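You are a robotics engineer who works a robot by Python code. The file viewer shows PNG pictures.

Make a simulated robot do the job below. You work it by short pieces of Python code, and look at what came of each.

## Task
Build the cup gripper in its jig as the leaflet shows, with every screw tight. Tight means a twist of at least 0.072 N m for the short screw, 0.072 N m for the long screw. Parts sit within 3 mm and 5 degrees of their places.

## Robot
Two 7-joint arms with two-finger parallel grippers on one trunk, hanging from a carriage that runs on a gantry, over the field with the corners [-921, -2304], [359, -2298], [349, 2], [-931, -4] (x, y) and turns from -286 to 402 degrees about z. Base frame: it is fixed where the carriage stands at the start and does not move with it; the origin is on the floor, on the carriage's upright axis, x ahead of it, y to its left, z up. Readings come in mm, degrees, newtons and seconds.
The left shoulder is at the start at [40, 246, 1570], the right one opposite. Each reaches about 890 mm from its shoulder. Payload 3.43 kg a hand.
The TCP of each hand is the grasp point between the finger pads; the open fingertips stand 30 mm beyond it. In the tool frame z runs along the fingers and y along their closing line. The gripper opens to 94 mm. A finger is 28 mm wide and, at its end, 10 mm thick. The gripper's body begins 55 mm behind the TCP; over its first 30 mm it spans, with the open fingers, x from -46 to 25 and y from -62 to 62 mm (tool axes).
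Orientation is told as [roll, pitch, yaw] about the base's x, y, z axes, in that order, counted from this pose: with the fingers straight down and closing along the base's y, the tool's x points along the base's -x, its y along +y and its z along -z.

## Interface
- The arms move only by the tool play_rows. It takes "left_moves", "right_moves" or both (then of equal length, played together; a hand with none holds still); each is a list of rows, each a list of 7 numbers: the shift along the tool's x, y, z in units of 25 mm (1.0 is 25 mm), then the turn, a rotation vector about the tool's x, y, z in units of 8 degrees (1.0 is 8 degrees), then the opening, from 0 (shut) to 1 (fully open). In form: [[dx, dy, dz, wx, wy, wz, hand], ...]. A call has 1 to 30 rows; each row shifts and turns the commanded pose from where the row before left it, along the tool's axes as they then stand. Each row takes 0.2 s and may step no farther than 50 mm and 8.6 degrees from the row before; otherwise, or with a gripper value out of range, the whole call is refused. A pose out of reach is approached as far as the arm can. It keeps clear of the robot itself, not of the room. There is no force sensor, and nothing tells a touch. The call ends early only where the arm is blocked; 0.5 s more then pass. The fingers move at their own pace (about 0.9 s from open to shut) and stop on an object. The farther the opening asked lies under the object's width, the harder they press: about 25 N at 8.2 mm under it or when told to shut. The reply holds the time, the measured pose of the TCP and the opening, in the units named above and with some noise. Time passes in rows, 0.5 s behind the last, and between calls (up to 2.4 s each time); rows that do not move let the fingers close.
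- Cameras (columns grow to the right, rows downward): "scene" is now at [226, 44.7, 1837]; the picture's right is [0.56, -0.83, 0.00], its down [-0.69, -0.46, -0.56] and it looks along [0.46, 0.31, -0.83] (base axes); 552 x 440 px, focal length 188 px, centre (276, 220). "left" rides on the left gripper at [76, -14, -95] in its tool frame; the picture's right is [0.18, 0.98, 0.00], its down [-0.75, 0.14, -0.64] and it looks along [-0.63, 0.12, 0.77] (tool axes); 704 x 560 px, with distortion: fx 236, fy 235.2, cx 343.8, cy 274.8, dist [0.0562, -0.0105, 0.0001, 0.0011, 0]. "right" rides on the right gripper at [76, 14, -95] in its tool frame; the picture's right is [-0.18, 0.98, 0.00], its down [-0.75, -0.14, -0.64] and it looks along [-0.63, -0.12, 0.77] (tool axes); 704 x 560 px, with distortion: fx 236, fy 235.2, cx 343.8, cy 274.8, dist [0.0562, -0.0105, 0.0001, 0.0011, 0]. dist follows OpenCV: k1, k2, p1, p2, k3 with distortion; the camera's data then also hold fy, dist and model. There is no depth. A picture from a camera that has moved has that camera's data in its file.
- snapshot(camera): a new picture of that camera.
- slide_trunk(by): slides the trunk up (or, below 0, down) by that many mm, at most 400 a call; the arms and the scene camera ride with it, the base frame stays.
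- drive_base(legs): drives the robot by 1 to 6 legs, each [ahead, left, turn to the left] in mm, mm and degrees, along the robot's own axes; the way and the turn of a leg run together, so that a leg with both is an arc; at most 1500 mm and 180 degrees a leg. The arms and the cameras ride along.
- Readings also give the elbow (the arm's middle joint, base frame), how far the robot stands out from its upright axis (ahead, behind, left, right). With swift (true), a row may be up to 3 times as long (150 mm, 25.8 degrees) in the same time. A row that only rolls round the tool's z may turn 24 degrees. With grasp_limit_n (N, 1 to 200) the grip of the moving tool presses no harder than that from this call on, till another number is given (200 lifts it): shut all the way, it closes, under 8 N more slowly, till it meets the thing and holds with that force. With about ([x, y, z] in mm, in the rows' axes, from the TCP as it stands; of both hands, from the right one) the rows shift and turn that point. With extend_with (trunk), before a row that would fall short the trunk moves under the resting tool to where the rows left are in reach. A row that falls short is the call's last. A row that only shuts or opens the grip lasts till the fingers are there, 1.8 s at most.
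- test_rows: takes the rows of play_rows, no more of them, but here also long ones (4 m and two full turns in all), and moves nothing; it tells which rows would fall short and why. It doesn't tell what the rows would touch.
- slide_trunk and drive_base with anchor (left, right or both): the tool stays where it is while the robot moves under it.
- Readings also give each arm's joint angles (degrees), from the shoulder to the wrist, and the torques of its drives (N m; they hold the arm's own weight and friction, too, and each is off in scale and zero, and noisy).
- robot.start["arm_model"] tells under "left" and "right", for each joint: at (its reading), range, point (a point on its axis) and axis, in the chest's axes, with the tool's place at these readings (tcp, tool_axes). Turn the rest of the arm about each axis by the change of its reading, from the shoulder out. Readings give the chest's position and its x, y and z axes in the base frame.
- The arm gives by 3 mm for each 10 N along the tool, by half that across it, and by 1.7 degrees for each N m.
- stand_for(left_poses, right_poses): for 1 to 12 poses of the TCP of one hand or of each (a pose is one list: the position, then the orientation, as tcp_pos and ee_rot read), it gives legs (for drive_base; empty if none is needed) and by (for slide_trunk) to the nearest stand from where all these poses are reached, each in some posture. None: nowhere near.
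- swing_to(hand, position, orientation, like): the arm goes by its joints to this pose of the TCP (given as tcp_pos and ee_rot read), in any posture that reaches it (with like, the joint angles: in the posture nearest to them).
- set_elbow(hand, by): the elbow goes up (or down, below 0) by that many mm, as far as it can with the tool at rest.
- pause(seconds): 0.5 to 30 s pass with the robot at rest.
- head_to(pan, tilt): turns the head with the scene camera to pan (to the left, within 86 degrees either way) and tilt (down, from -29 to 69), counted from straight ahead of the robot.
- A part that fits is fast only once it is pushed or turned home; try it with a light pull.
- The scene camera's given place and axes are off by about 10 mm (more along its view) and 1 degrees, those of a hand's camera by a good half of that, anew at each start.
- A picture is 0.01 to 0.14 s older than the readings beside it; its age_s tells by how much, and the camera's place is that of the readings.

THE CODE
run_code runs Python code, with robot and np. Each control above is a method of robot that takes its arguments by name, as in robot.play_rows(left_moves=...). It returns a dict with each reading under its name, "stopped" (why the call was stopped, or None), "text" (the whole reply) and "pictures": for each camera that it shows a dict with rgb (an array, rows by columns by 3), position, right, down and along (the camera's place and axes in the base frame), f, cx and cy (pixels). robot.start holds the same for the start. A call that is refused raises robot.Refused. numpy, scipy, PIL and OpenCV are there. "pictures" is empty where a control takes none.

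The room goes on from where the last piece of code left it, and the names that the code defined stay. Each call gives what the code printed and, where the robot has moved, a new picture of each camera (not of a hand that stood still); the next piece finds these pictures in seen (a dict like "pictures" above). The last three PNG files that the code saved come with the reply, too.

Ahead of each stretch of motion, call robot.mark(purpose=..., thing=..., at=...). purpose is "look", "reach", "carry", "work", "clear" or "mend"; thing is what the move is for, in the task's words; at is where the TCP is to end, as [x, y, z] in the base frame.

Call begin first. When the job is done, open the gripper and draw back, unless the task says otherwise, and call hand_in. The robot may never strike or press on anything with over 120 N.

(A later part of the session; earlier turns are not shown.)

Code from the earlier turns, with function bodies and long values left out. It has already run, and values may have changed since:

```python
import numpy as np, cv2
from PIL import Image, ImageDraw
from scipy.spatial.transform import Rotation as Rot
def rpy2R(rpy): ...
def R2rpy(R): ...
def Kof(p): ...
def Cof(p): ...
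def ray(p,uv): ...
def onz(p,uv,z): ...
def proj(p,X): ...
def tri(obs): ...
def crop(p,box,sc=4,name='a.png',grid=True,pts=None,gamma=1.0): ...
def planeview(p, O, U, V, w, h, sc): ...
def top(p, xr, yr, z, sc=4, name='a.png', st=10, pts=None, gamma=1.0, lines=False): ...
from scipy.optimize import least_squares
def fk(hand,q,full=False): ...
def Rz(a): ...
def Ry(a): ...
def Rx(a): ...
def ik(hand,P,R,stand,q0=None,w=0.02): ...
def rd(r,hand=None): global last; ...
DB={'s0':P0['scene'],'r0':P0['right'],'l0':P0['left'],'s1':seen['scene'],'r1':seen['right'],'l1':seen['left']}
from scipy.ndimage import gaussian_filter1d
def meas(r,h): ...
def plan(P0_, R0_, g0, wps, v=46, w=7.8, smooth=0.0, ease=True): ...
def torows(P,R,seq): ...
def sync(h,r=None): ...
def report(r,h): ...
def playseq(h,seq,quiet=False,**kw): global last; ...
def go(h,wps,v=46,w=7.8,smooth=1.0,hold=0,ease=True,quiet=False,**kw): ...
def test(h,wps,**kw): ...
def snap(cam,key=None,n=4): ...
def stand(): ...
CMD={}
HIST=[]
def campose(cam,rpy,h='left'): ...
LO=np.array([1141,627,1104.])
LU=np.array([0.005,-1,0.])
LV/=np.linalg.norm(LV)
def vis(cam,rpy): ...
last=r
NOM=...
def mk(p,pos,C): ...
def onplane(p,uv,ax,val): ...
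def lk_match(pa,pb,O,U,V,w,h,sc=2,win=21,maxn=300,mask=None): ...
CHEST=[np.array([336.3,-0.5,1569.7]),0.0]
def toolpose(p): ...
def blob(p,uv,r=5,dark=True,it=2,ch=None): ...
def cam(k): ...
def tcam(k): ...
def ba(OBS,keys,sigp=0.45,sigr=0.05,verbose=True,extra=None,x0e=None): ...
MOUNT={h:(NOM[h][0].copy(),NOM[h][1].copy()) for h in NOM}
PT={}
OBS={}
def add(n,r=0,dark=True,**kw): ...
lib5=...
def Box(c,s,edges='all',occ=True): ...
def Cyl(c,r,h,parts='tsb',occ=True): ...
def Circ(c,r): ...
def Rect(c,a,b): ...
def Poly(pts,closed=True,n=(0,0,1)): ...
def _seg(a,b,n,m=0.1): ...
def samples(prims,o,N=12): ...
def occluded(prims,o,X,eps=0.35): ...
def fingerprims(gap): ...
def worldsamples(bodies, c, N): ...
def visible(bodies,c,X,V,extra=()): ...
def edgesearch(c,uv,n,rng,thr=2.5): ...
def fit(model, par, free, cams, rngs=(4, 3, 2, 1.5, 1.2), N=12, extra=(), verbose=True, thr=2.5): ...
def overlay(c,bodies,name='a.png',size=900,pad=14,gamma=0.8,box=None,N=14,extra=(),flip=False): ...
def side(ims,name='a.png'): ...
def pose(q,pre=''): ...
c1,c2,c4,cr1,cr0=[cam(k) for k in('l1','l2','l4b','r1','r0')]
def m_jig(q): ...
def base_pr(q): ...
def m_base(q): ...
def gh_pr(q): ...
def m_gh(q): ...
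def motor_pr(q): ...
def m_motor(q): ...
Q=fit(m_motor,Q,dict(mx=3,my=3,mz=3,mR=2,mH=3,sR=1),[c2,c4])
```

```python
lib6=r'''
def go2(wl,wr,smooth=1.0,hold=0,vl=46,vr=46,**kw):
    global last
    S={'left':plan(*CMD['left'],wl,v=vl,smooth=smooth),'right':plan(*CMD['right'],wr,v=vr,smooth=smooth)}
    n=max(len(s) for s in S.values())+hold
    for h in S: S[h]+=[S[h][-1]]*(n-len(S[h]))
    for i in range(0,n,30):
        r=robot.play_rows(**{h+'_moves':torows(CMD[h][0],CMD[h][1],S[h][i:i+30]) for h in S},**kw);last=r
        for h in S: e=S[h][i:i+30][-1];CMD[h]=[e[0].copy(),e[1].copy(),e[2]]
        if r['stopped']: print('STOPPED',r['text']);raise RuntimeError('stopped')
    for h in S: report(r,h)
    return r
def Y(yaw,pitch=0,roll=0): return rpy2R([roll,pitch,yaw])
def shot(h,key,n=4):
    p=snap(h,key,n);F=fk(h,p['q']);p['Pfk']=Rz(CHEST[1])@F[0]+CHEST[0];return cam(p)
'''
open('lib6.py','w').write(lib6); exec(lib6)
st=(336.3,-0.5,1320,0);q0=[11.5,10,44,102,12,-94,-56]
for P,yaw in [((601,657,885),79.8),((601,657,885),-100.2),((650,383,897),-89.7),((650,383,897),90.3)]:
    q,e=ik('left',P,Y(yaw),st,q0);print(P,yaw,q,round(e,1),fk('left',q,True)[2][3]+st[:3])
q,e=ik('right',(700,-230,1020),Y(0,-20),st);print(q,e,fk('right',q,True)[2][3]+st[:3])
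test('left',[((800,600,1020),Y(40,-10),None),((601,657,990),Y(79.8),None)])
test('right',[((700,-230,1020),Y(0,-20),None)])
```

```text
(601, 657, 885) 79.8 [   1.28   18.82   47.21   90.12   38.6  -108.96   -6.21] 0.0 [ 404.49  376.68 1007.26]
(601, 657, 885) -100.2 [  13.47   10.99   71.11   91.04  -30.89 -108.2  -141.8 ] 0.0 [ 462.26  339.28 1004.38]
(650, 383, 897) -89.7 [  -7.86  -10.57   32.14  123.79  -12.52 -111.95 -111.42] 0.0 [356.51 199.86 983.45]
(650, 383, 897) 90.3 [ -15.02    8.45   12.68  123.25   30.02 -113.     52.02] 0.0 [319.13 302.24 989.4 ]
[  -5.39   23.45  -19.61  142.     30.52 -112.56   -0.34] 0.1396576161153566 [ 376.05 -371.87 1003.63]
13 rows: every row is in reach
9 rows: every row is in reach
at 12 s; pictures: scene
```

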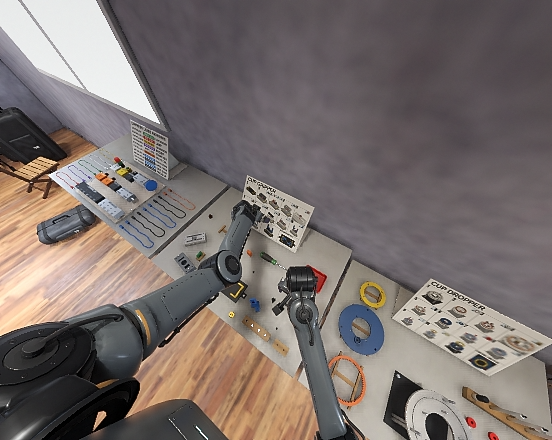

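```python
robot.mark(purpose='reach',thing='base (dark housing)',at=[601,657,885])
go2([((800,600,1010),Y(45,-8),None)],[((740,-230,1020),Y(0,-25),None)])
shot('left','l5');shot('right','r2')
r=robot.slide_trunk(by=-250,anchor='both'); print(r['text']); last=r
report(r,'left');report(r,'right')
Image.fromarray(DB['l5']['rgb']).resize((1408,1120),Image.BICUBIC).save('a.png')
```

```text
left t=14.3 stop=None P=[ 800.8  598.7 1008.8] rpy=[0.0, -8.2, 45.1] gap=93.6 dP=[ 0.8 -1.3 -1.2] dR=[ 0.14 -0.14  0.1 ]
   q=[36.7, 9.1, 54.2, 47.6, 49.4, -58.8, -54.2] tq=[14.53, 10.13, -3.08, 9.03, -0.2, -0.03, 0.01] chestz=1569.9
right t=14.3 stop=None P=[ 739.5 -228.8 1018.2] rpy=[0.1, -25.0, 0.0] gap=94.1 dP=[-0.5  1.2 -1.8] dR=[ 0.09 -0.    0.04]
   q=[-17.3, 10.0, -9.0, 105.7, -2.8, -62.4, 15.8] tq=[5.97, 2.34, 1.11, 7.08, 0.14, 0.34, -0.13] chestz=1569.9
time_s: 16.9
left_tcp_pos: [801.2, 599.0, 1008.9]
left_ee_rot: [-0.1, -8.2, 45.0]
left_finger_gap: 93.6
left_joint angles: [29.8, 20.8, 20.0, 63.0, 83.7, -94.3, -65.6]
left_joint torques: [14.83, 13.2, 0.7, 9.67, -0.31, 0.2, 0.0]
left_elbow: [558.4, 373.0, 1179.0]
left hand out of reach, approached as far as the arm can: row 1
right_tcp_pos: [739.4, -229.0, 1020.1]
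right_ee_rot: [0.0, -25.0, 0.0]
right_finger_gap: 94.1
right_joint angles: [-16.5, 2.9, -1.9, 126.3, -9.8, -84.6, 13.1]
right_joint torques: [5.45, 1.18, 0.05, 6.92, 0.16, 0.38, -0.07]
right_elbow: [308.0, -258.9, 1103.2]
trunk travel left (down, up): [-587.0, 194.0]
robot x, y, heading: [338.0, -1.9, 0.0]
stands out: [525.0, 94.0, 653.0, 313.0]
chest position: [336.8, -0.4, 1435.9]
chest axes: [[1.0, 0.0, 0.0001], [0.0, 1.0, 0.0], [-0.0001, 0.0, 1.0]]
head pan, tilt: [34.1, 55.9]
left t=16.9 stop=None P=[ 801.2  599.  1008.9] rpy=[-0.1, -8.2, 45.0] gap=93.6 dP=[ 1.2 -1.  -1.1] dR=[ 0.07 -0.21 -0.01]
   q=[29.8, 20.8, 20.0, 63.0, 83.7, -94.3, -65.6] tq=[14.83, 13.2, 0.7, 9.67, -0.31, 0.2, 0.0] chestz=1435.9
right t=16.9 stop=None P=[ 739.4 -229.  1020.1] rpy=[0.0, -25.0, 0.0] gap=94.1 dP=[-0.6  1.   0.1] dR=[ 0. -0.  0.]
   q=[-16.5, 2.9, -1.9, 126.3, -9.8, -84.6, 13.1] tq=[5.45, 1.18, 0.05, 6.92, 0.16, 0.38, -0.07] chestz=1435.9
at 17 s; pictures: scene, right, left, a.png
```

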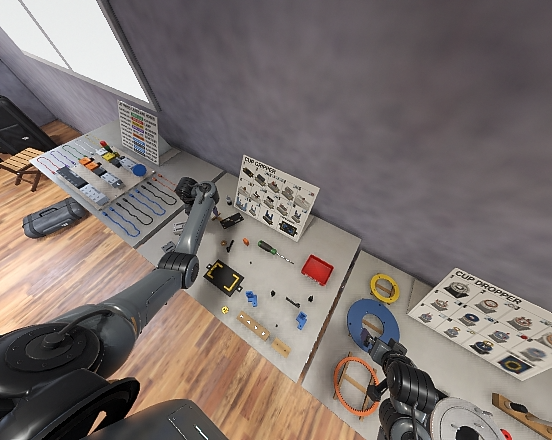

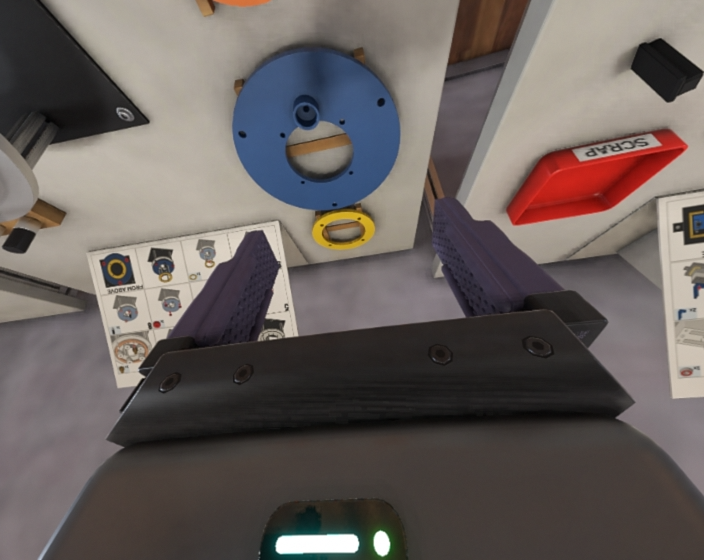

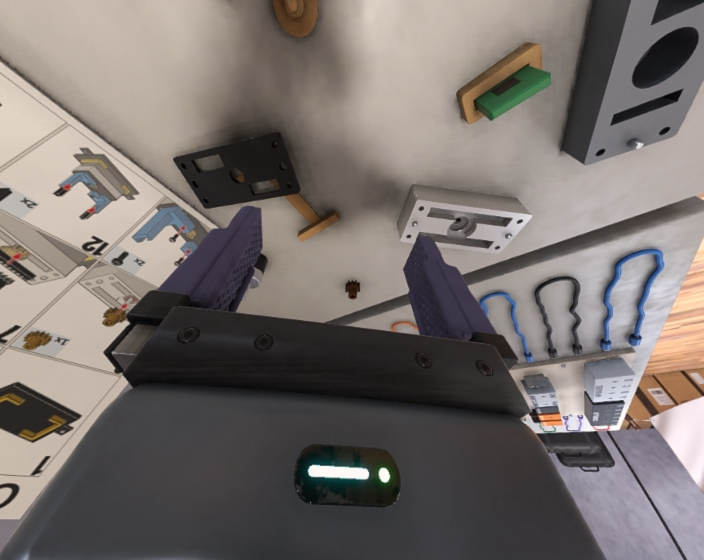

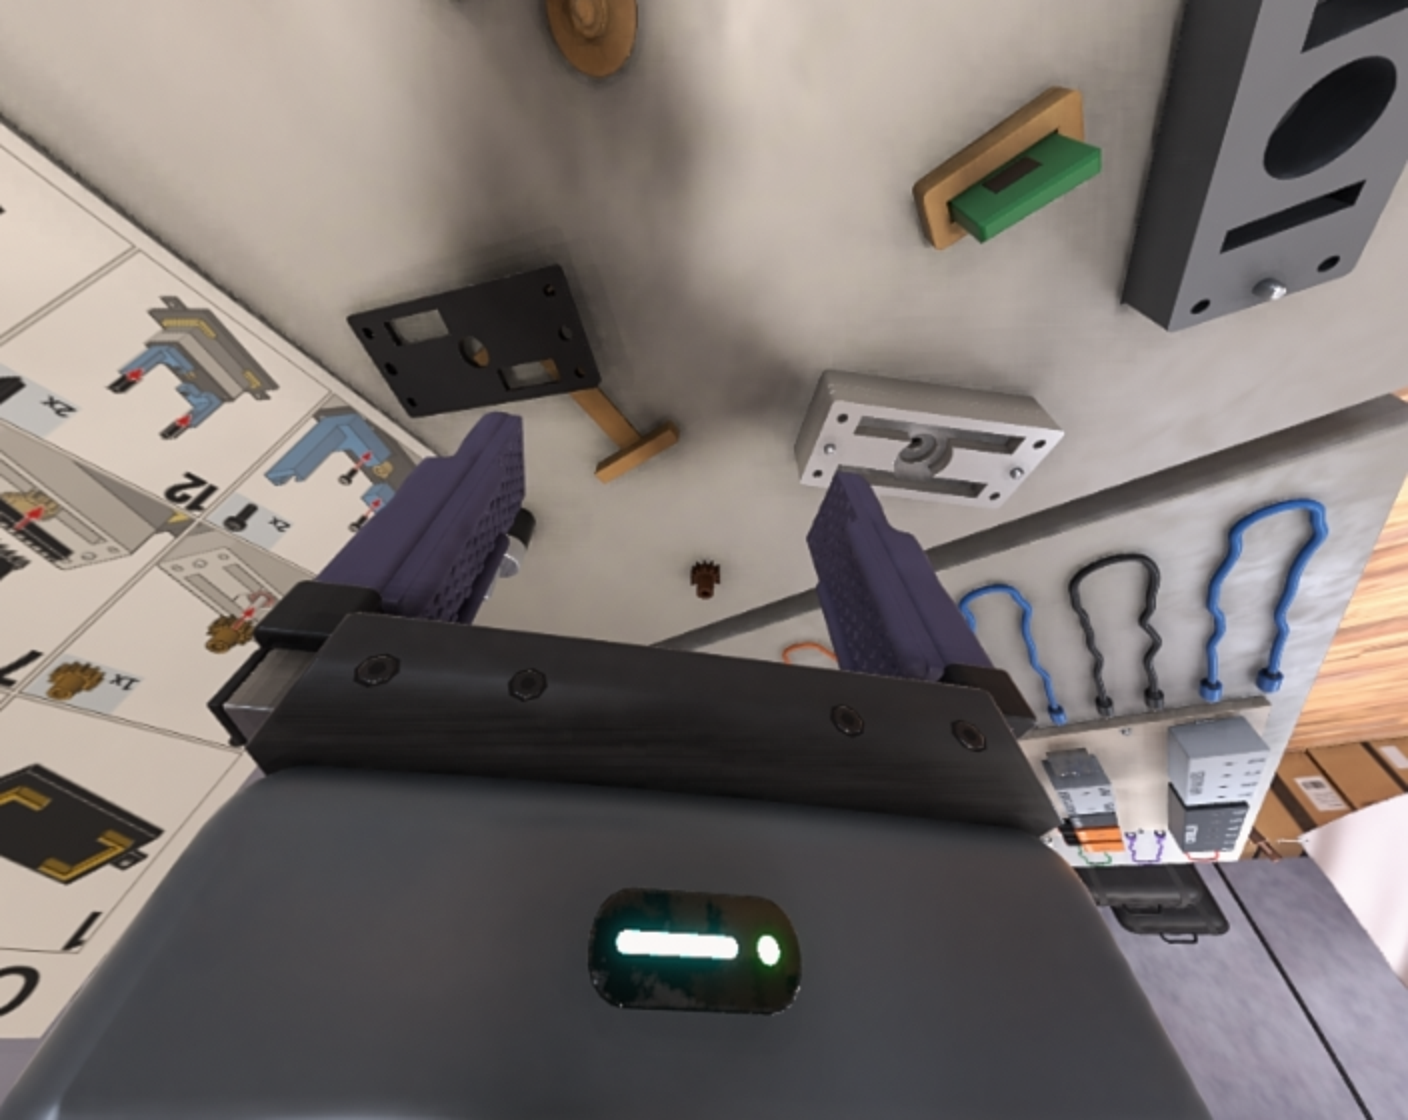

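```python
CHEST[0]=np.array([336.5,-0.5,1435.3])
shot('left','l5b')
def addproj(k,names,rad=2.6,show=False):
    c=cam(k)
    for n in names:
        X=PT[n];uv=proj(c,X)[0]
        r=np.linalg.norm(proj(c,X+rad*Cof(c)[:,0])[0]-uv)
        b=blob(DB[k],uv,int(np.ceil(r*1.35+1.5)),it=3);OBS.setdefault(n,{})[k]=b
        if show: print(k,n,uv,b-uv)
P,R=pose(Q,'b')
for i,(s,u) in enumerate([(-1,1),(-1,-1),(1,1),(1,-1)]): PT[f'b{i}']=P+R@[s*52.1,u*18.1,34]
PT['gh3']=np.array([686,748,879.5])
for k in('l5','l5b'): addproj(k,['gh1','gh2','gh3','gh4','b2','b3'],show=True)
addproj('l1',['b0','b1','b2','b3'],show=True)
add('cv1',l2=(360.4,210.3),l4b=(549.7,39.7));add('cv2',l2=(352,205.2),l4b=(534.3,16.7))
KEYS=['l1','l2','l3','l4b','r0','r1','l5','l5b']
s=ba(OBS,KEYS)
for k in('l5','l5b'): print(DB[k]['tool'][0],DB[k]['Pfk'],DB[k]['meas'][0],DB[k]['position']-DB[k]['tool'][1]@NOM['left'][0])
c1,c2,c4,cr1,cr0,c5=[cam(k) for k in('l1','l2','l4b','r1','r0','l5')]
crop(c5,(445,30,565,135),9,'a.png');crop(c5,(165,120,350,250),7,'b.png',gamma=0.55)
CMD['left']=[np.array([800.8,599.2,1009.0]),Y(45,-8.1),94.]
test('left',[((601,657,960),Y(79.8),None),((601,657,890),Y(79.8),None)])
```

```text
l5 gh1 [418.71 208.64] [2.1 0. ]
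l5 gh2 [406.46 236.29] [1.94 0.06]
l5 gh3 [516.92 222.22] [ 2.31 -0.57]
l5 gh4 [494.86 247.66] [ 1.97 -0.02]
l5 b2 [662.17 130.45] [1.69 0.95]
l5 b3 [597.65 152.29] [2.21 0.56]
l5b gh1 [418.44 207.78] [2.44 0.4 ]
l5b gh2 [406.24 235.55] [2.21 0.36]
l5b gh3 [516.72 221.3 ] [ 2.65 -0.18]
l5b gh4 [494.7  246.86] [2.27 0.4 ]
l5b b2 [661.87 129.  ] [2.26 1.45]
l5b b3 [597.36 150.99] [2.72 1.03]
l1 b0 [560.43 200.4 ] [0.1  0.07]
l1 b1 [536.37 223.51] [ 0.19 -0.03]
l1 b2 [617.6  224.82] [0.16 0.11]
l1 b3 [591.21 245.11] [0.17 0.17]
mount L [ 2.33  4.56 -2.93  0.34  0.02 -0.12] +- [0.5  0.26 0.86 0.08 0.12 0.07]
mount R [-5.99 -5.16  5.47  0.05 -0.01 -0.12] +- [0.5  0.28 0.87 0.08 0.12 0.08]
fing [ 13.39 -12.89  29.33  24.14 -62.84  21.28  38.87]
l1 [-0.04 -0.07 -0.06 -0.   -0.   -0.04] 19
l2 [-0.42  0.46  0.73  0.02  0.    0.05] 55
l3 [-0.06  0.07 -0.94  0.02  0.    0.  ] 48
l4b [-0.12 -0.   -0.11 -0.01  0.   -0.01] 47
r0 [ 0.21 -0.13  0.04 -0.01 -0.01 -0.01] 10
r1 [-0.06  0.11 -0.08 -0.    0.01  0.01] 11
l5 [ 0.16 -0.04  0.05  0.    0.   -0.01] 6
l5b [ 0.27 -0.32 -0.25 -0.01 -0.01 -0.  ] 6
rms 0.146414744760401
  big left fing0 [1.22 0.82]
[ 800.13  598.29 1009.24] [ 800.67  597.53 1008.67] [ 800.8  598.7 1008.8] [ 798.45  598.74 1010.09]
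[ 800.36  598.7  1009.49] [ 800.14  598.98 1010.17] [ 801.2  599.  1008.9] [ 798.96  599.07 1010.13]
8 rows: every row is in reach
at 17 s; pictures: scene, a.png, b.png
```

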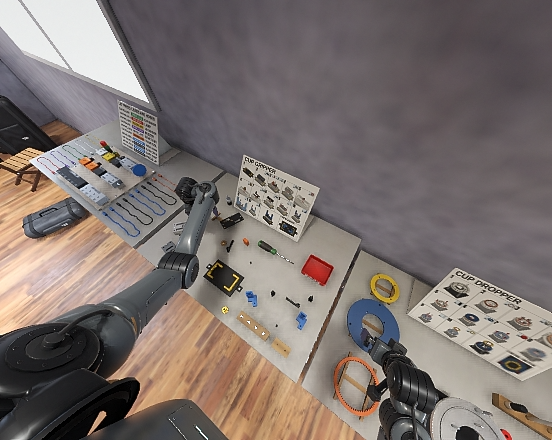

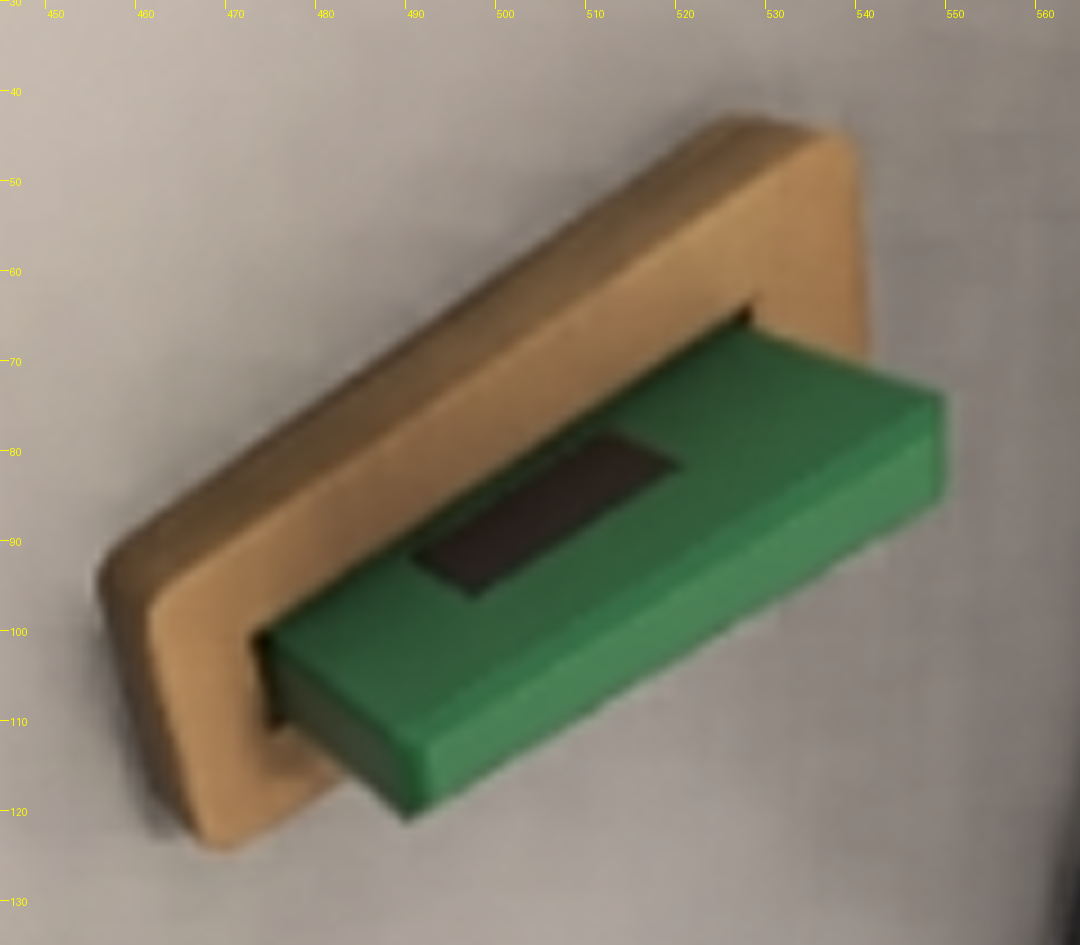

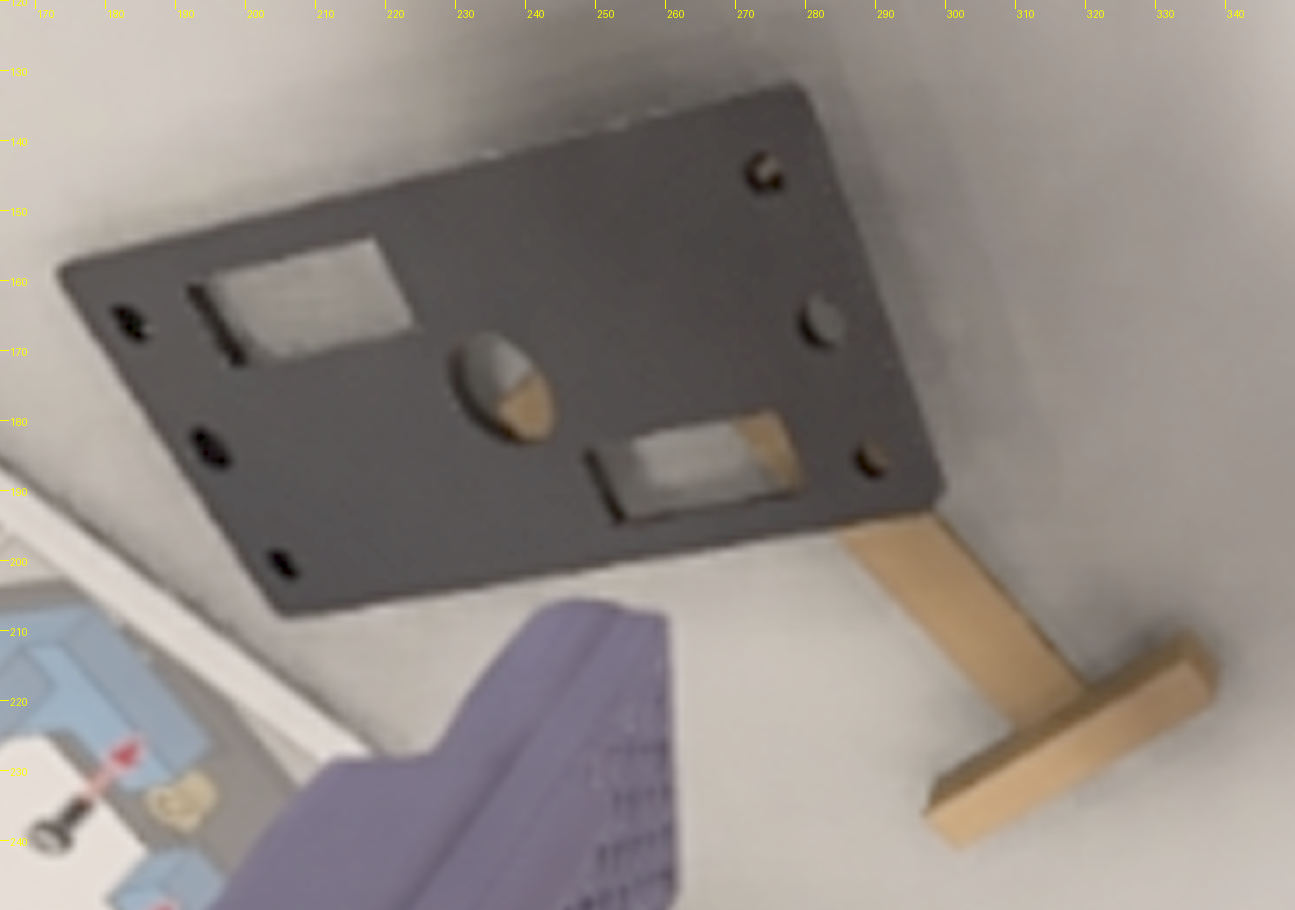

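```python
c3=cam('l3')
a=planeview(c3,LO+178*LU+15*LV,LU,LV,80,70,11);a=(255*(a/255.)**0.6).astype(np.uint8)
b=planeview(c3,LO+255*LU+35*LV,LU,LV,70,70,11);b=(255*(b/255.)**0.8).astype(np.uint8)
Image.fromarray(np.hstack([a,b])).save('a.png')
print(tri([(c5,(550,75)),(c1,(529,258.5))]),tri([(c5,(490,121)),(c1,(517,275.3))]),tri([(c5,(461.5,98)),(c1,(497,265.5))]))
def pcb_pr(q): return [Box((0,0,q['pH']/2),(q['pT'],q['pW'],q['pH']),'tv')]
def m_pcb(q): return [(pcb_pr(q),*pose(q,'p'))]
def bat_pr(q): return [Box((0,0,q['oH']/2),(q['oT'],q['oW'],q['oH']))]
def m_bat(q): return [(bat_pr(q),*pose(q,'o'))]
Q.update(px=680,py=622,pz=848,pa=107,pH=42,pT=6.5,pW=34,ox=841,oy=404,oz=846.5,oa=3,oH=43,oT=13.5,oW=26)
Q=fit(m_bat,Q,dict(ox=5,oy=5,oa=8,oH=3,oT=2,oW=2),[c1,c2,cr1],rngs=(5,4,3,2,1.5,1.2))
side([overlay(c,m_bat(Q),None,450) for c in(c1,c2,cr1)],'b.png')
side([overlay(c,m_pcb(Q),None,450,pad=25) for c in(c1,c5,cr0)],'c.png')
```

```text
(array([659.91, 621.35, 894.38]), [array([0.9, 0.6]), array([-0.6, -0. ])]) (array([693.96, 626.81, 893.95]), [array([0.1, 0.1]), array([-0.1, -0. ])]) (array([701.06, 613.93, 861.5 ]), [array([0., 0.]), array([-0.,  0.])])
ox=840.92(0.11) oy=403.69(0.10) oa=-7.97(0.62) oH=43.44(0.17) oT=13.49(0.19) oW=26.47(0.20) | n=[99, 103, 91] med=0.25
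at 17 s; pictures: a.png, b.png, c.png
```

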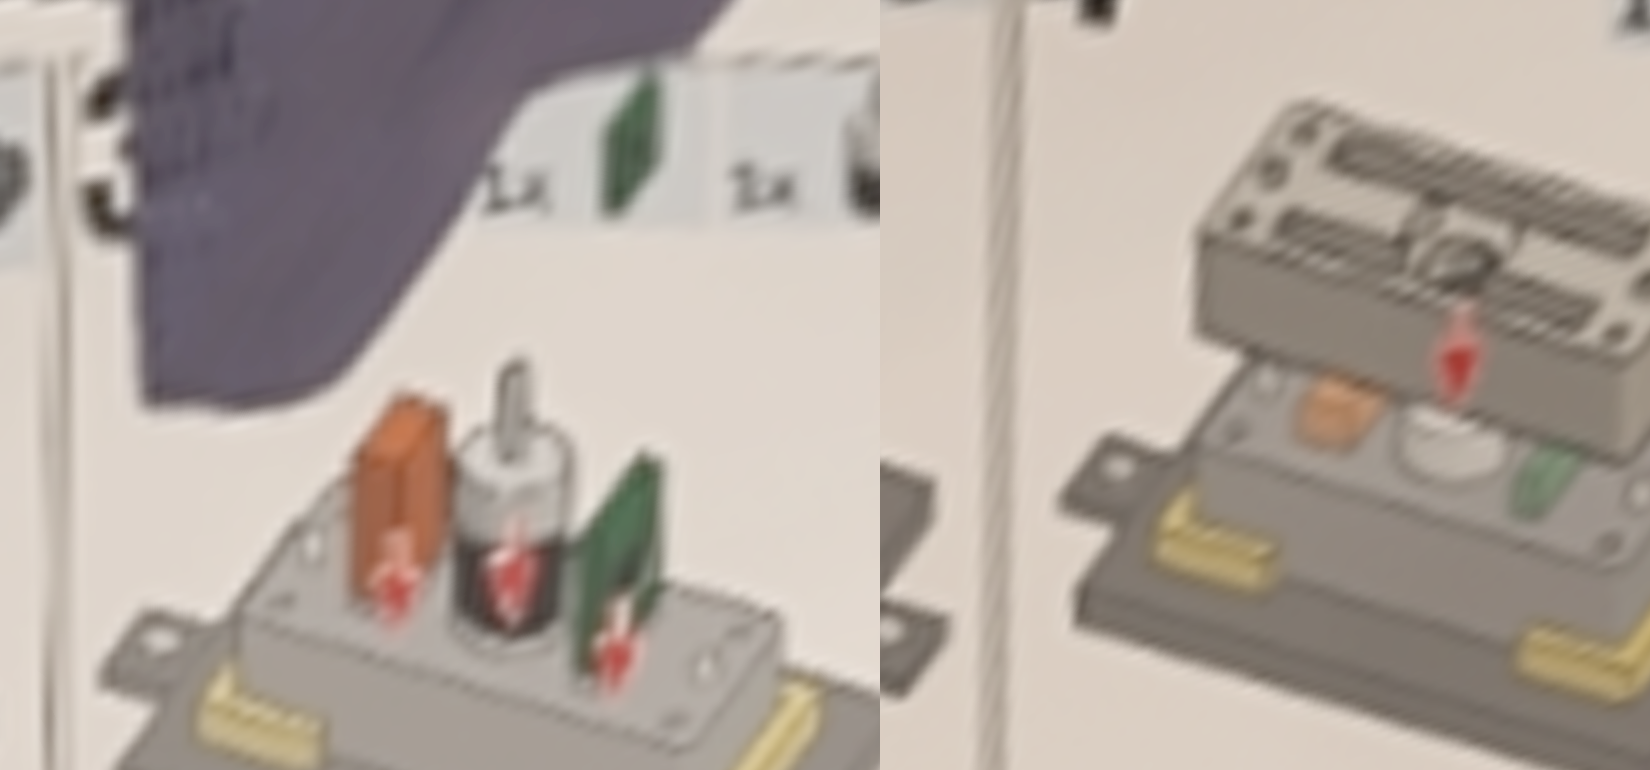

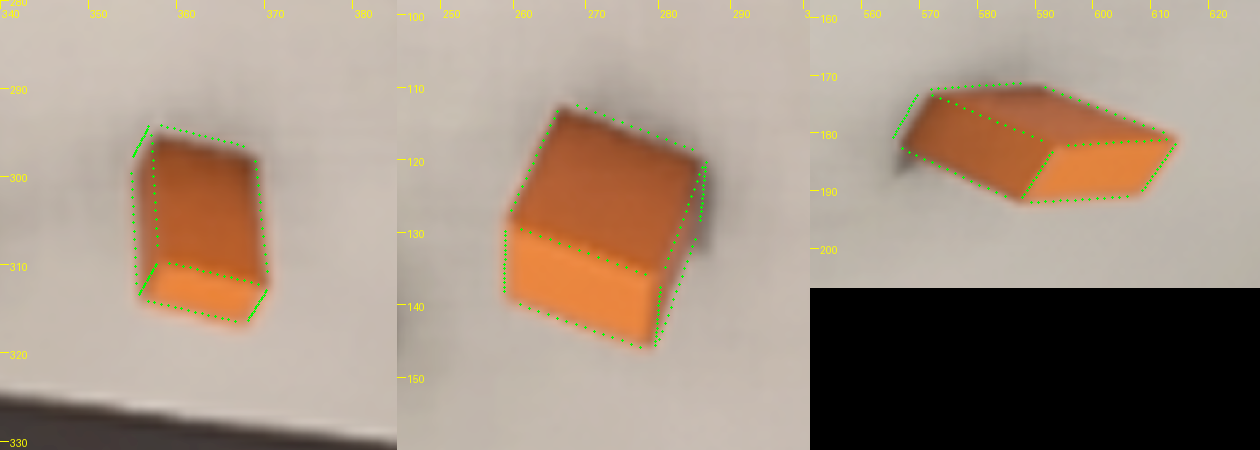

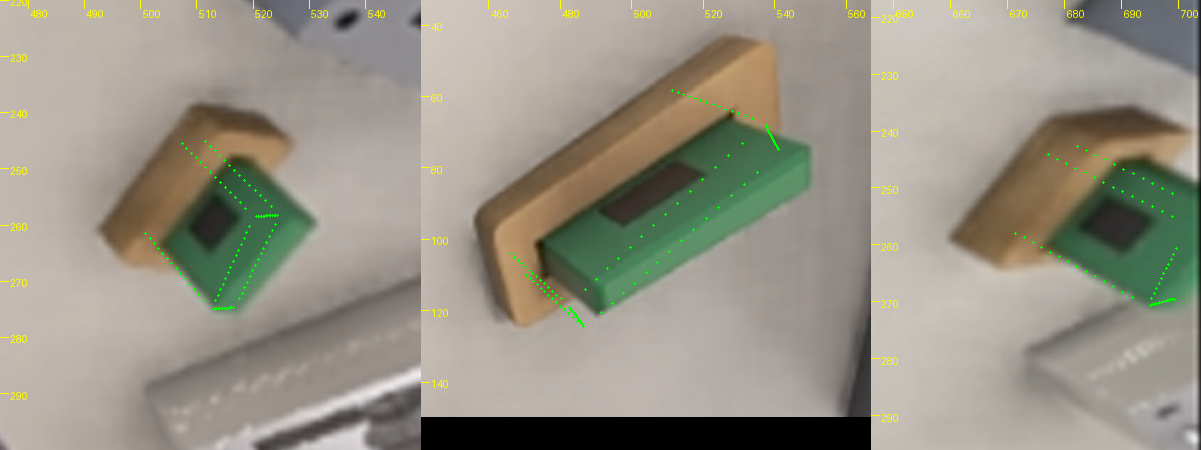

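```python
Q=fit(m_base,Q,dict(bx=5,by=5,bz=2,ba=3,bH=3,mr=2,batx=3,bata=3,batb=3,pcx=3,pca=2,pcb=3,hr=.5),[c1,c5])
robot.mark(purpose='reach',thing='base (dark housing)',at=[Q['bx'],Q['by'],886])
go('left',[((630,650,975),Y(Q['ba']),70),((Q['bx'],Q['by'],935),None,68)],hold=1)
c6=shot('left','l6')
overlay(c6,m_base(Q),'a.png',1100)
```

```text
bx=600.07(0.05) by=656.76(0.09) bz=847.63(0.39) ba=79.84(0.07) bH=35.77(0.39) mr=14.39(0.06) batx=-29.85(0.18) bata=14.98(0.35) batb=26.83(0.20) pcx=28.06(0.11) pca=7.82(0.20) pcb=34.93(0.15) hr=2.56(0.05) | n=[253, 152] med=0.11
left t=20.9 stop=None P=[598.6 654.9 935.7] rpy=[0.0, 0.0, 79.8] gap=68.4 dP=[-1.47 -1.86  0.7 ] dR=[ 0.    0.   -0.04]
   q=[5.0, 12.8, 54.1, 83.6, 26.1, -97.7, -1.2] tq=[5.89, 17.21, 0.69, 10.22, -0.07, 0.03, 0.03] chestz=1434.2
at 21 s; pictures: scene, left, a.png
```

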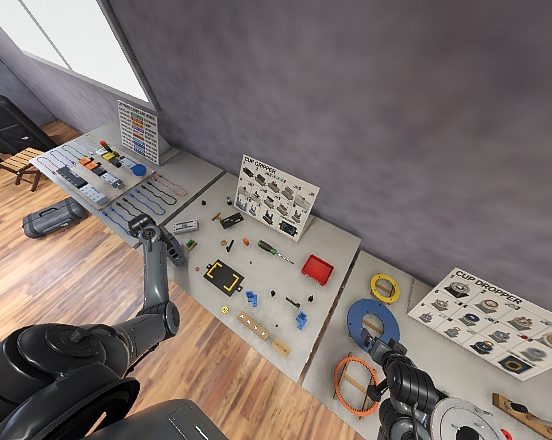

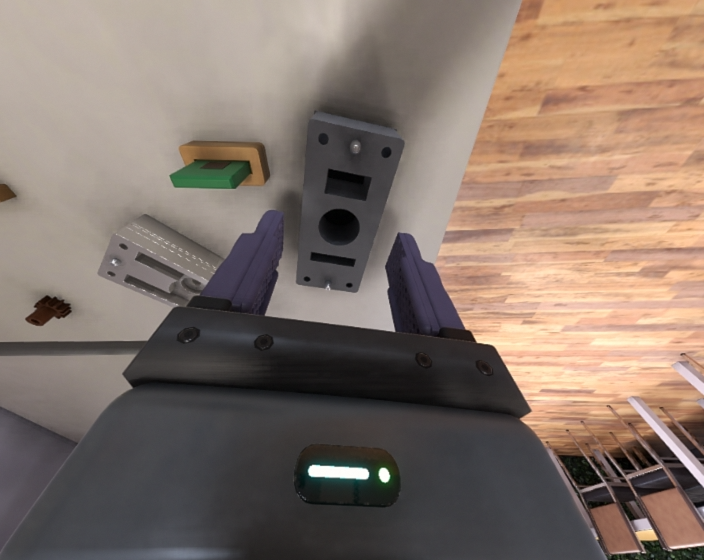

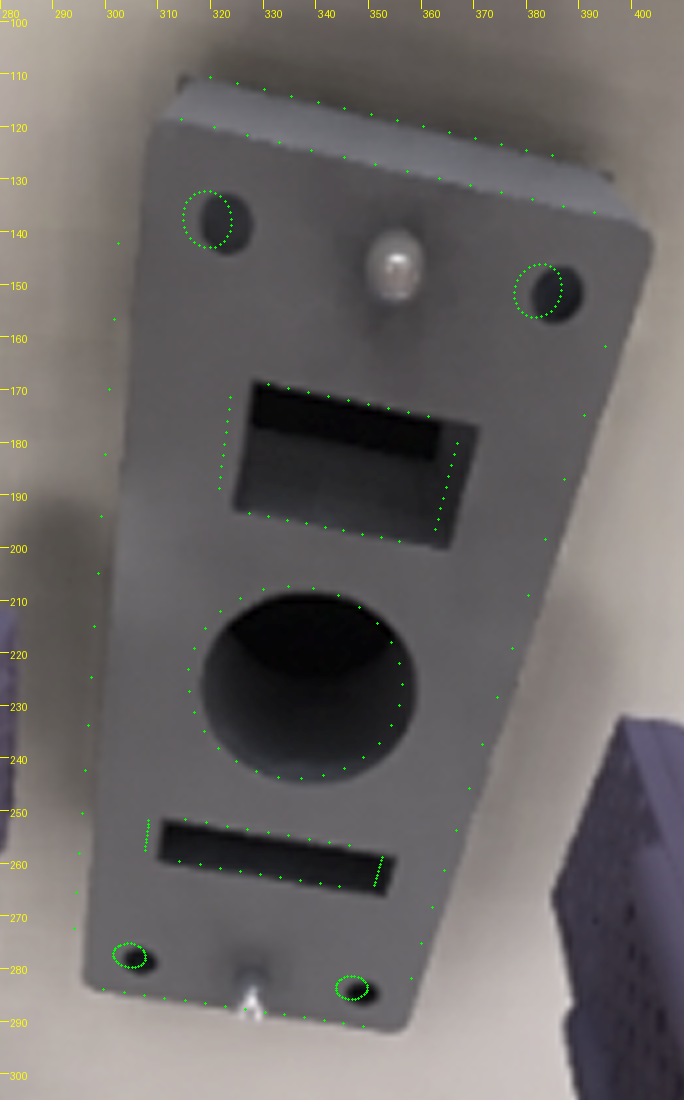

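```python
add('b0',9,l6=(385.7,151.8));add('b1',9,l6=(322.7,138.5));add('b2',5,l6=(348.7,284.6));add('b3',5,l6=(306.6,278.5))
addproj('l6',['gh1','gh2'],show=True)
KEYS+=['l6']
s=ba(OBS,KEYS)
for k in KEYS:
    p=DB[k];P,R=p['tool'];h=p['cam']
    print(k,P,'meas',p['meas'][0]-P,'cam',p['position']-R@NOM[h][0]-P,'camT',R.T@(p['position']-P),'fk',p.get('Pfk',P)-P,'cmd',p.get('cmd',[P])[0]-P)
for n in ['b0','b1','b2','b3','gh1','gh2','gh3','gh4']: print(n,PT[n])
```

```text
l6 gh1 [119.58 244.85] [3.51 1.24]
l6 gh2 [107.73 272.03] [3.23 1.31]
mount L [ 2.64  4.45 -3.38  0.32  0.12 -0.13] +- [0.52 0.26 0.81 0.06 0.1  0.06]
mount R [-5.71 -5.09  5.1   0.06  0.08 -0.12] +- [0.52 0.28 0.83 0.08 0.11 0.08]
fing [ 13.7  -12.66  29.32  24.15 -62.95  21.43  39.13]
l1 [-0.17 -0.09 -0.16 -0.02  0.   -0.03] 21
l2 [-0.39  0.4   0.87  0.01 -0.    0.05] 55
l3 [-0.01  0.08 -0.86  0.02  0.    0.  ] 48
l4b [-0.2   0.03 -0.23 -0.01  0.   -0.01] 47
r0 [ 0.18 -0.15  0.07 -0.01 -0.01 -0.01] 10
r1 [-0.12  0.07 -0.11 -0.    0.01  0.01] 11
l5 [ 0.05  0.18  0.24  0.01  0.01 -0.01] 6
l5b [ 0.16 -0.1  -0.06 -0.   -0.01 -0.  ] 6
l6 [ 0.52 -0.33 -0.23 -0.    0.   -0.01] 6
rms 0.16227923644838138
  big left fing0 [1.46 0.98]
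  big left fing1 [0.85 0.77]
l1 [ 573.47  311.61 1103.05] meas [ 0.83  0.79 -0.45] cam [-0.9  -0.39  0.77] camT [ 77.2  -15.69 -95.87] fk [ 0.57 -0.17  0.13] cmd [ 0.53 -0.01  0.15]
l2 [ 760.12  500.04 1131.97] meas [-0.02 -0.24 -0.37] cam [ 0.94 -0.68 -1.31] camT [ 75.81 -15.97 -93.56] fk [ 0.25 -0.2  -0.91] cmd [-0.12 -0.04 -1.97]
l3 [ 983.36  513.75 1116.31] meas [ 0.14 -0.35  0.49] cam [-0.32 -0.13  1.01] camT [ 75.73 -15.43 -95.99] fk [0.21 0.23 1.08] cmd [3.26 0.25 0.84]
l4b [ 995.21  439.12 1019.74] meas [ 0.69 -0.22  0.56] cam [-0.34  0.27  0.09] camT [ 76.54 -15.03 -95.35] fk [ 0.23 -0.15  0.03] cmd [ 0.86 -0.12 -0.02]
r0 [ 386.67   68.62 1140.96] meas [0.23 0.18 0.44] cam [-0.58  0.09 -0.56] camT [ 76.88  15.39 -94.54] fk [0. 0. 0.] cmd [0. 0. 0.]
r1 [ 721.89   68.61 1140.89] meas [-0.39 -0.11  0.91] cam [ 0.88  0.42 -0.73] camT [ 75.42  15.72 -94.37] fk [-0.15 -0.52  0.12] cmd [-0.19 -0.11  0.61]
l5 [ 800.02  598.5  1009.42] meas [ 0.78  0.2  -0.62] cam [-1.57  0.25  0.68] camT [ 77.13 -14.01 -95.9 ] fk [ 0.65 -0.97 -0.76] cmd [-0.02  1.5   0.58]
l5b [ 800.25  598.92 1009.68] meas [ 0.95  0.08 -0.78] cam [-1.3   0.16  0.46] camT [ 77.03 -14.27 -95.67] fk [-0.11  0.06  0.49] cmd [-0.25  1.08  0.32]
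l6 [598.29 654.32 935.96] meas [ 0.31  0.58 -0.26] cam [-2.   -0.48  0.01] camT [ 77.13 -13.42 -95.11] fk [0.13 0.88 0.92] cmd [ 1.78  2.44 -0.96]
b0 [571.62 607.9  884.41]
b1 [607.16 601.59 884.19]
b2 [590.26 711.53 883.3 ]
b3 [625.93 704.71 883.7 ]
gh1 [759.32 676.36 881.6 ]
gh2 [783.51 702.74 881.73]
gh3 [682.81 747.15 880.97]
gh4 [707.15 773.79 880.96]
at 21 s; pictures: none, as the robot has not moved
```

```python
c1,c2,c4,cr1,cr0,c5,c6=[cam(k) for k in('l1','l2','l4b','r1','r0','l5','l6')]
Q.update(bx=598.7,by=656.4,bz=848,bH=36,gx=733.2,gy=725,gz=848)
Q=fit(m_base,Q,dict(bx=5,by=5,bz=2,ba=3,bH=3,mr=2,batx=3,bata=3,batb=3,pcx=3,pca=2,pcb=3,hr=.5,L=1,W=1,hx=1,hy=1),[c1,c5,c6])
Q=fit(m_gh,Q,dict(gx=5,gy=5,gz=3,ga=3,gH=3,sl=4,s0=2,s1=2,ghr=.5),[c1,c2,c5,c6])
Q=fit(m_jig,Q,dict(jx=5,jy=5,jz=3,ja=3,jt=3,jh=3,ja_=5,jb_=5,jw=2,jl=4,jL=5,jW=5),[c1,cr1,cr0])
Q.update(px=674,py=622,pz=850,pa=107,pH=45)
Q=fit(m_pcb,Q,dict(px=5,py=5,pa=8,pH=4,pT=1,pW=2),[c1,c5,c6],rngs=(6,4,3,2,1.5,1.2))
side([overlay(c6,m_base(Q),None,700),overlay(c6,m_pcb(Q),None,450),overlay(c5,m_pcb(Q),None,450)],'a.png')
def retool(h,k):
    # take the picture's tool pose as the commanded one
    p=DB[k];P,R=p['tool'] if 'tool' in p else toolpose(p); CMD[h][0]=P.copy(); CMD[h][1]=R.copy()
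print(DB['l6']['tool'][0],R2rpy(DB['l6']['tool'][1]))
```

```text
bx=598.77(0.03) by=656.57(0.06) bz=850.05(0.23) ba=79.69(0.04) bH=33.46(0.23) mr=14.45(0.07) batx=-30.14(0.12) bata=15.21(0.22) batb=27.14(0.18) pcx=28.31(0.09) pca=7.84(0.16) pcb=35.08(0.14) hr=2.68(0.03) L=120.88(0.13) W=54.19(0.12) hx=52.44(0.05) hy=18.10(0.05) | n=[254, 149, 244] med=0.15
gx=733.42(0.05) gy=725.24(0.06) gz=848.31(0.19) ga=137.48(0.05) gH=32.71(0.17) sl=86.13(0.11) s0=9.97(0.08) s1=20.80(0.08) ghr=2.51(0.04) | n=[261, 264, 248, 123] med=0.15
jx=648.42(0.07) jy=383.07(0.10) jz=847.47(0.39) ja=90.33(0.05) jt=11.29(0.40) jh=11.59(0.16) ja_=121.11(0.21) jb_=55.17(0.18) jw=6.13(0.11) jl=31.63(0.14) jL=159.31(0.27) jW=98.95(0.18) | n=[369, 128, 122] med=0.13
px=673.96(0.09) py=621.10(0.10) pa=105.20(0.41) pH=44.08(0.15) pT=3.03(0.21) pW=40.61(0.19) | n=[59, 51, 39] med=0.36
[598.29 654.32 935.96] [-0.06  0.09 79.82]
at 21 s; pictures: a.png
```

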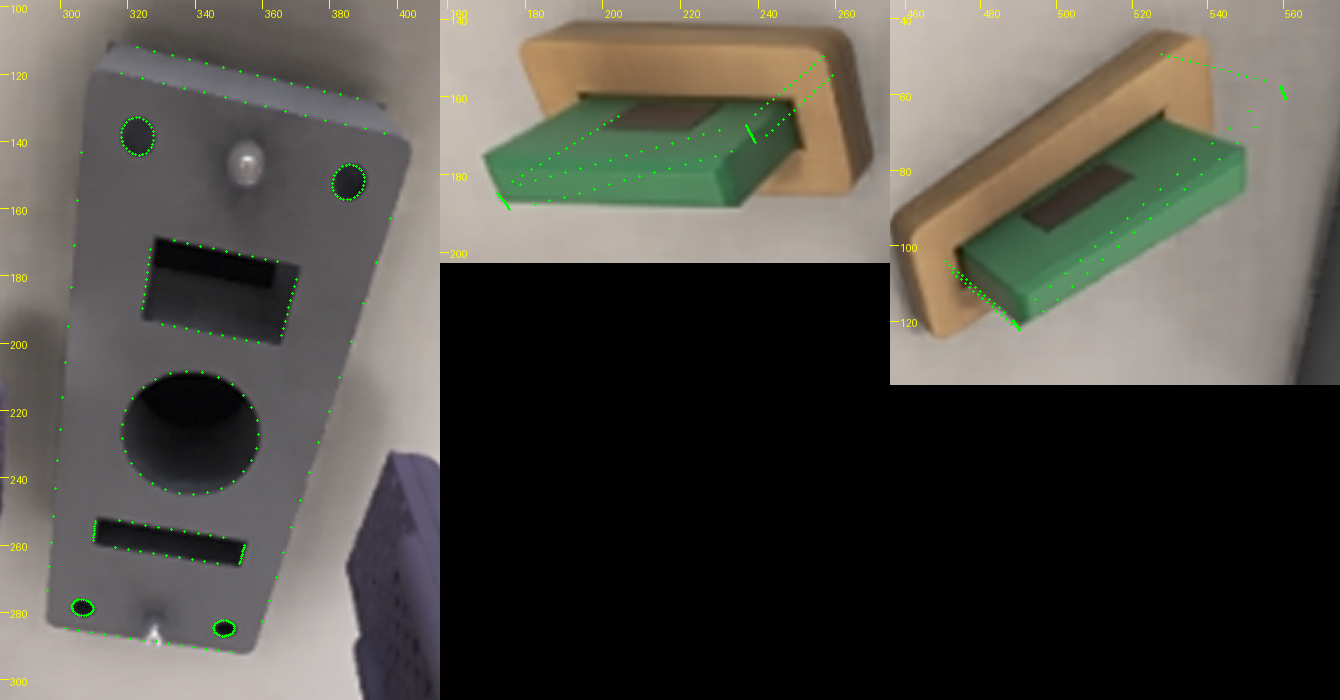

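```python
retool('left','l6')
go('left',[((Q['bx'],Q['by'],888),Y(Q['ba']),None,25)],quiet=True)
shot('left','l7')
def grip(h,g,**kw):
    P,R,_=CMD[h]; return playseq(h,[(P,R,g)],**kw)
grip('left',43)
c8=shot('left','l8');c7=cam('l7')
for c in (c7,c8): fit(m_base,Q,dict(bx=3,by=3,bz=3,ba=3),[c])
for k in('l7','l8'): print(toolpose(DB[k])[0],DB[k]['Pfk'])
overlay(c8,m_base(Q),'a.png',900)
```

```text
left t=22.7 stop=None P=[598.5 658.5 887.8] rpy=[0.0, 0.0, 79.8] gap=58.3 dP=[-0.27  1.93 -0.2 ] dR=[-0.    0.    0.11]
   q=[8.0, 11.9, 57.2, 75.1, 24.5, -89.3, -2.6] tq=[6.74, 17.22, 0.08, 10.07, -0.09, -0.2, 0.02] chestz=1434.2
bx=597.61(0.04) by=657.11(0.04) bz=850.28(0.09) ba=79.71(0.05) | n=[207] med=0.18
bx=597.80(0.04) by=657.27(0.05) bz=850.27(0.10) ba=79.73(0.06) | n=[205] med=0.19
[598.25 658.37 888.62] [599.11 658.33 889.59]
[598.18 658.31 888.53] [599.11 658.33 889.59]
at 23 s; pictures: scene, left, a.png
```

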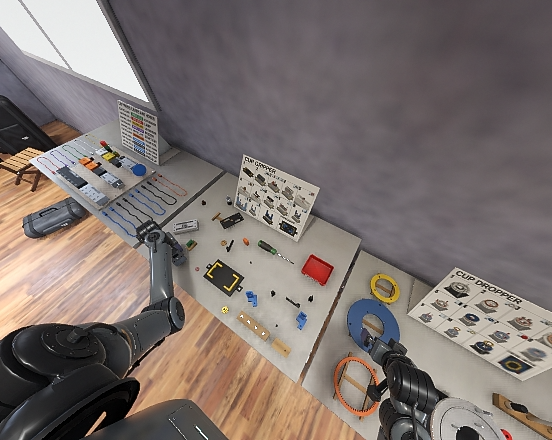

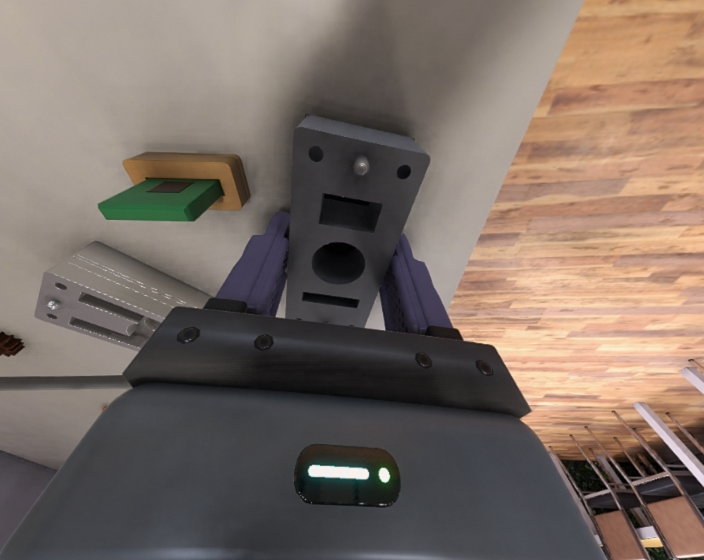

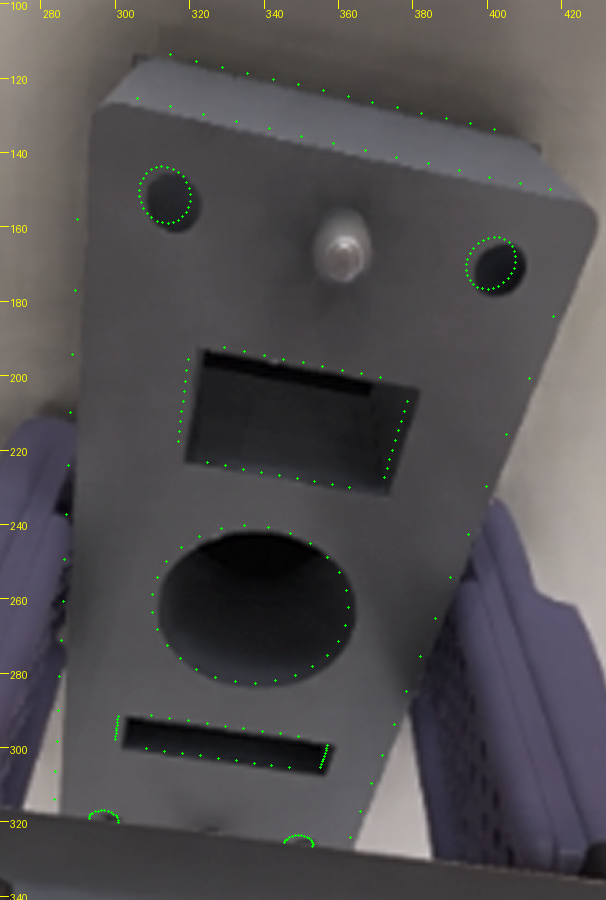

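```python
def wait(s=0.5,h='left'):
    global last
    last=robot.pause(seconds=s); report(last,h); return last
wait()
c8=shot('left','l8')
fit(m_base,Q,dict(bx=3,by=3,bz=3,ba=3),[c8])
side([crop(DB[k],(220,180,470,350),3,None,gamma=0.6) for k in('l7','l8')])
```

```text
left t=23.2 stop=None P=[598.5 658.5 887.8] rpy=[-0.1, 0.0, 79.8] gap=58.2 dP=[-0.27  1.93 -0.2 ] dR=[-0.02 -0.1   0.11]
   q=[8.0, 11.9, 57.2, 75.1, 24.5, -89.3, -2.7] tq=[6.84, 17.43, -0.12, 9.87, -0.07, -0.31, 0.06] chestz=1434.2
bx=597.81(0.04) by=657.27(0.04) bz=850.25(0.09) ba=79.73(0.05) | n=[205] med=0.18
at 23 s; pictures: scene, a.png
```

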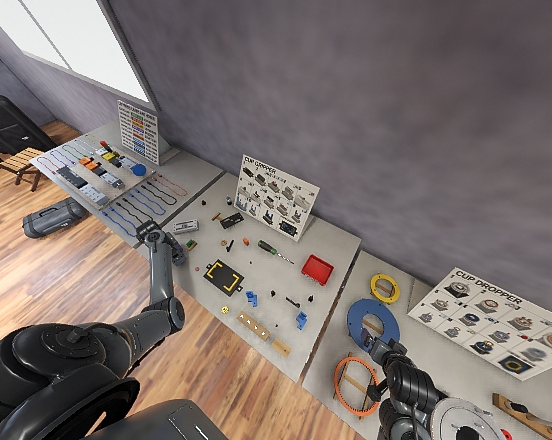

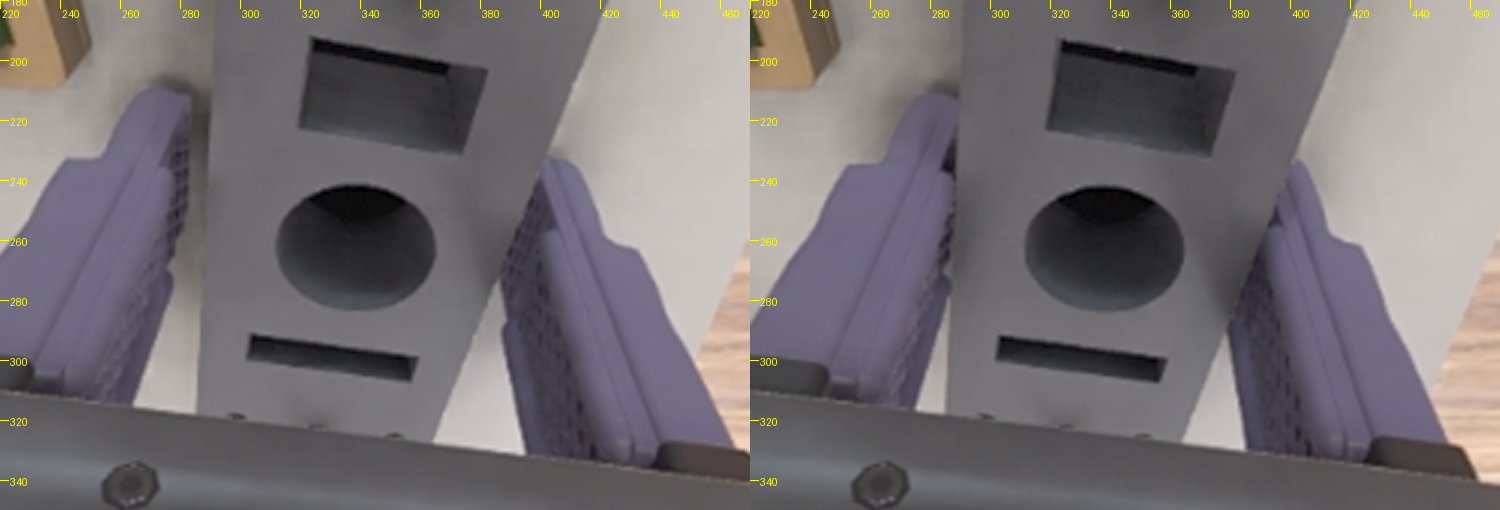

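```python
side([crop(DB[k],(225,195,305,320),6,None,gamma=0.5) for k in('l5','l6','l8')],'a.png')
side([crop(DB[k],(370,220,450,345),6,None,gamma=0.5) for k in('l5','l6','l8')],'b.png')
print(HIST[-1][3]['text'])
```

```text
time_s: 22.7
left_tcp_pos: [598.5, 658.5, 887.8]
left_ee_rot: [0.0, 0.0, 79.8]
left_finger_gap: 58.3
left_joint angles: [8.0, 11.9, 57.2, 75.1, 24.5, -89.3, -2.6]
left_joint torques: [6.74, 17.22, 0.08, 10.07, -0.09, -0.2, 0.02]
left_elbow: [438.4, 341.6, 1113.5]
right_tcp_pos: [738.5, -229.2, 1021.1]
right_ee_rot: [0.0, -25.0, 0.0]
right_finger_gap: 94.1
right_joint angles: [-16.5, 2.8, -1.9, 126.4, -9.8, -84.8, 13.0]
right_joint torques: [5.56, 0.56, 0.29, 7.15, 0.11, 0.31, -0.11]
right_elbow: [309.4, -261.0, 1099.4]
left joints allow a turn about the tool's z of: [320.0, -300.0]
trunk travel left (down, up): [-587.0, 194.0]
robot x, y, heading: [338.0, -1.9, 0.0]
stands out: [428.0, 94.0, 707.0, 313.0]
chest position: [335.8, -0.5, 1434.2]
chest axes: [[1.0, 0.0, 0.0], [0.0, 1.0, 0.0], [0.0, 0.0, 1.0]]
head pan, tilt: [34.1, 55.9]
at 23 s; pictures: a.png, b.png
```

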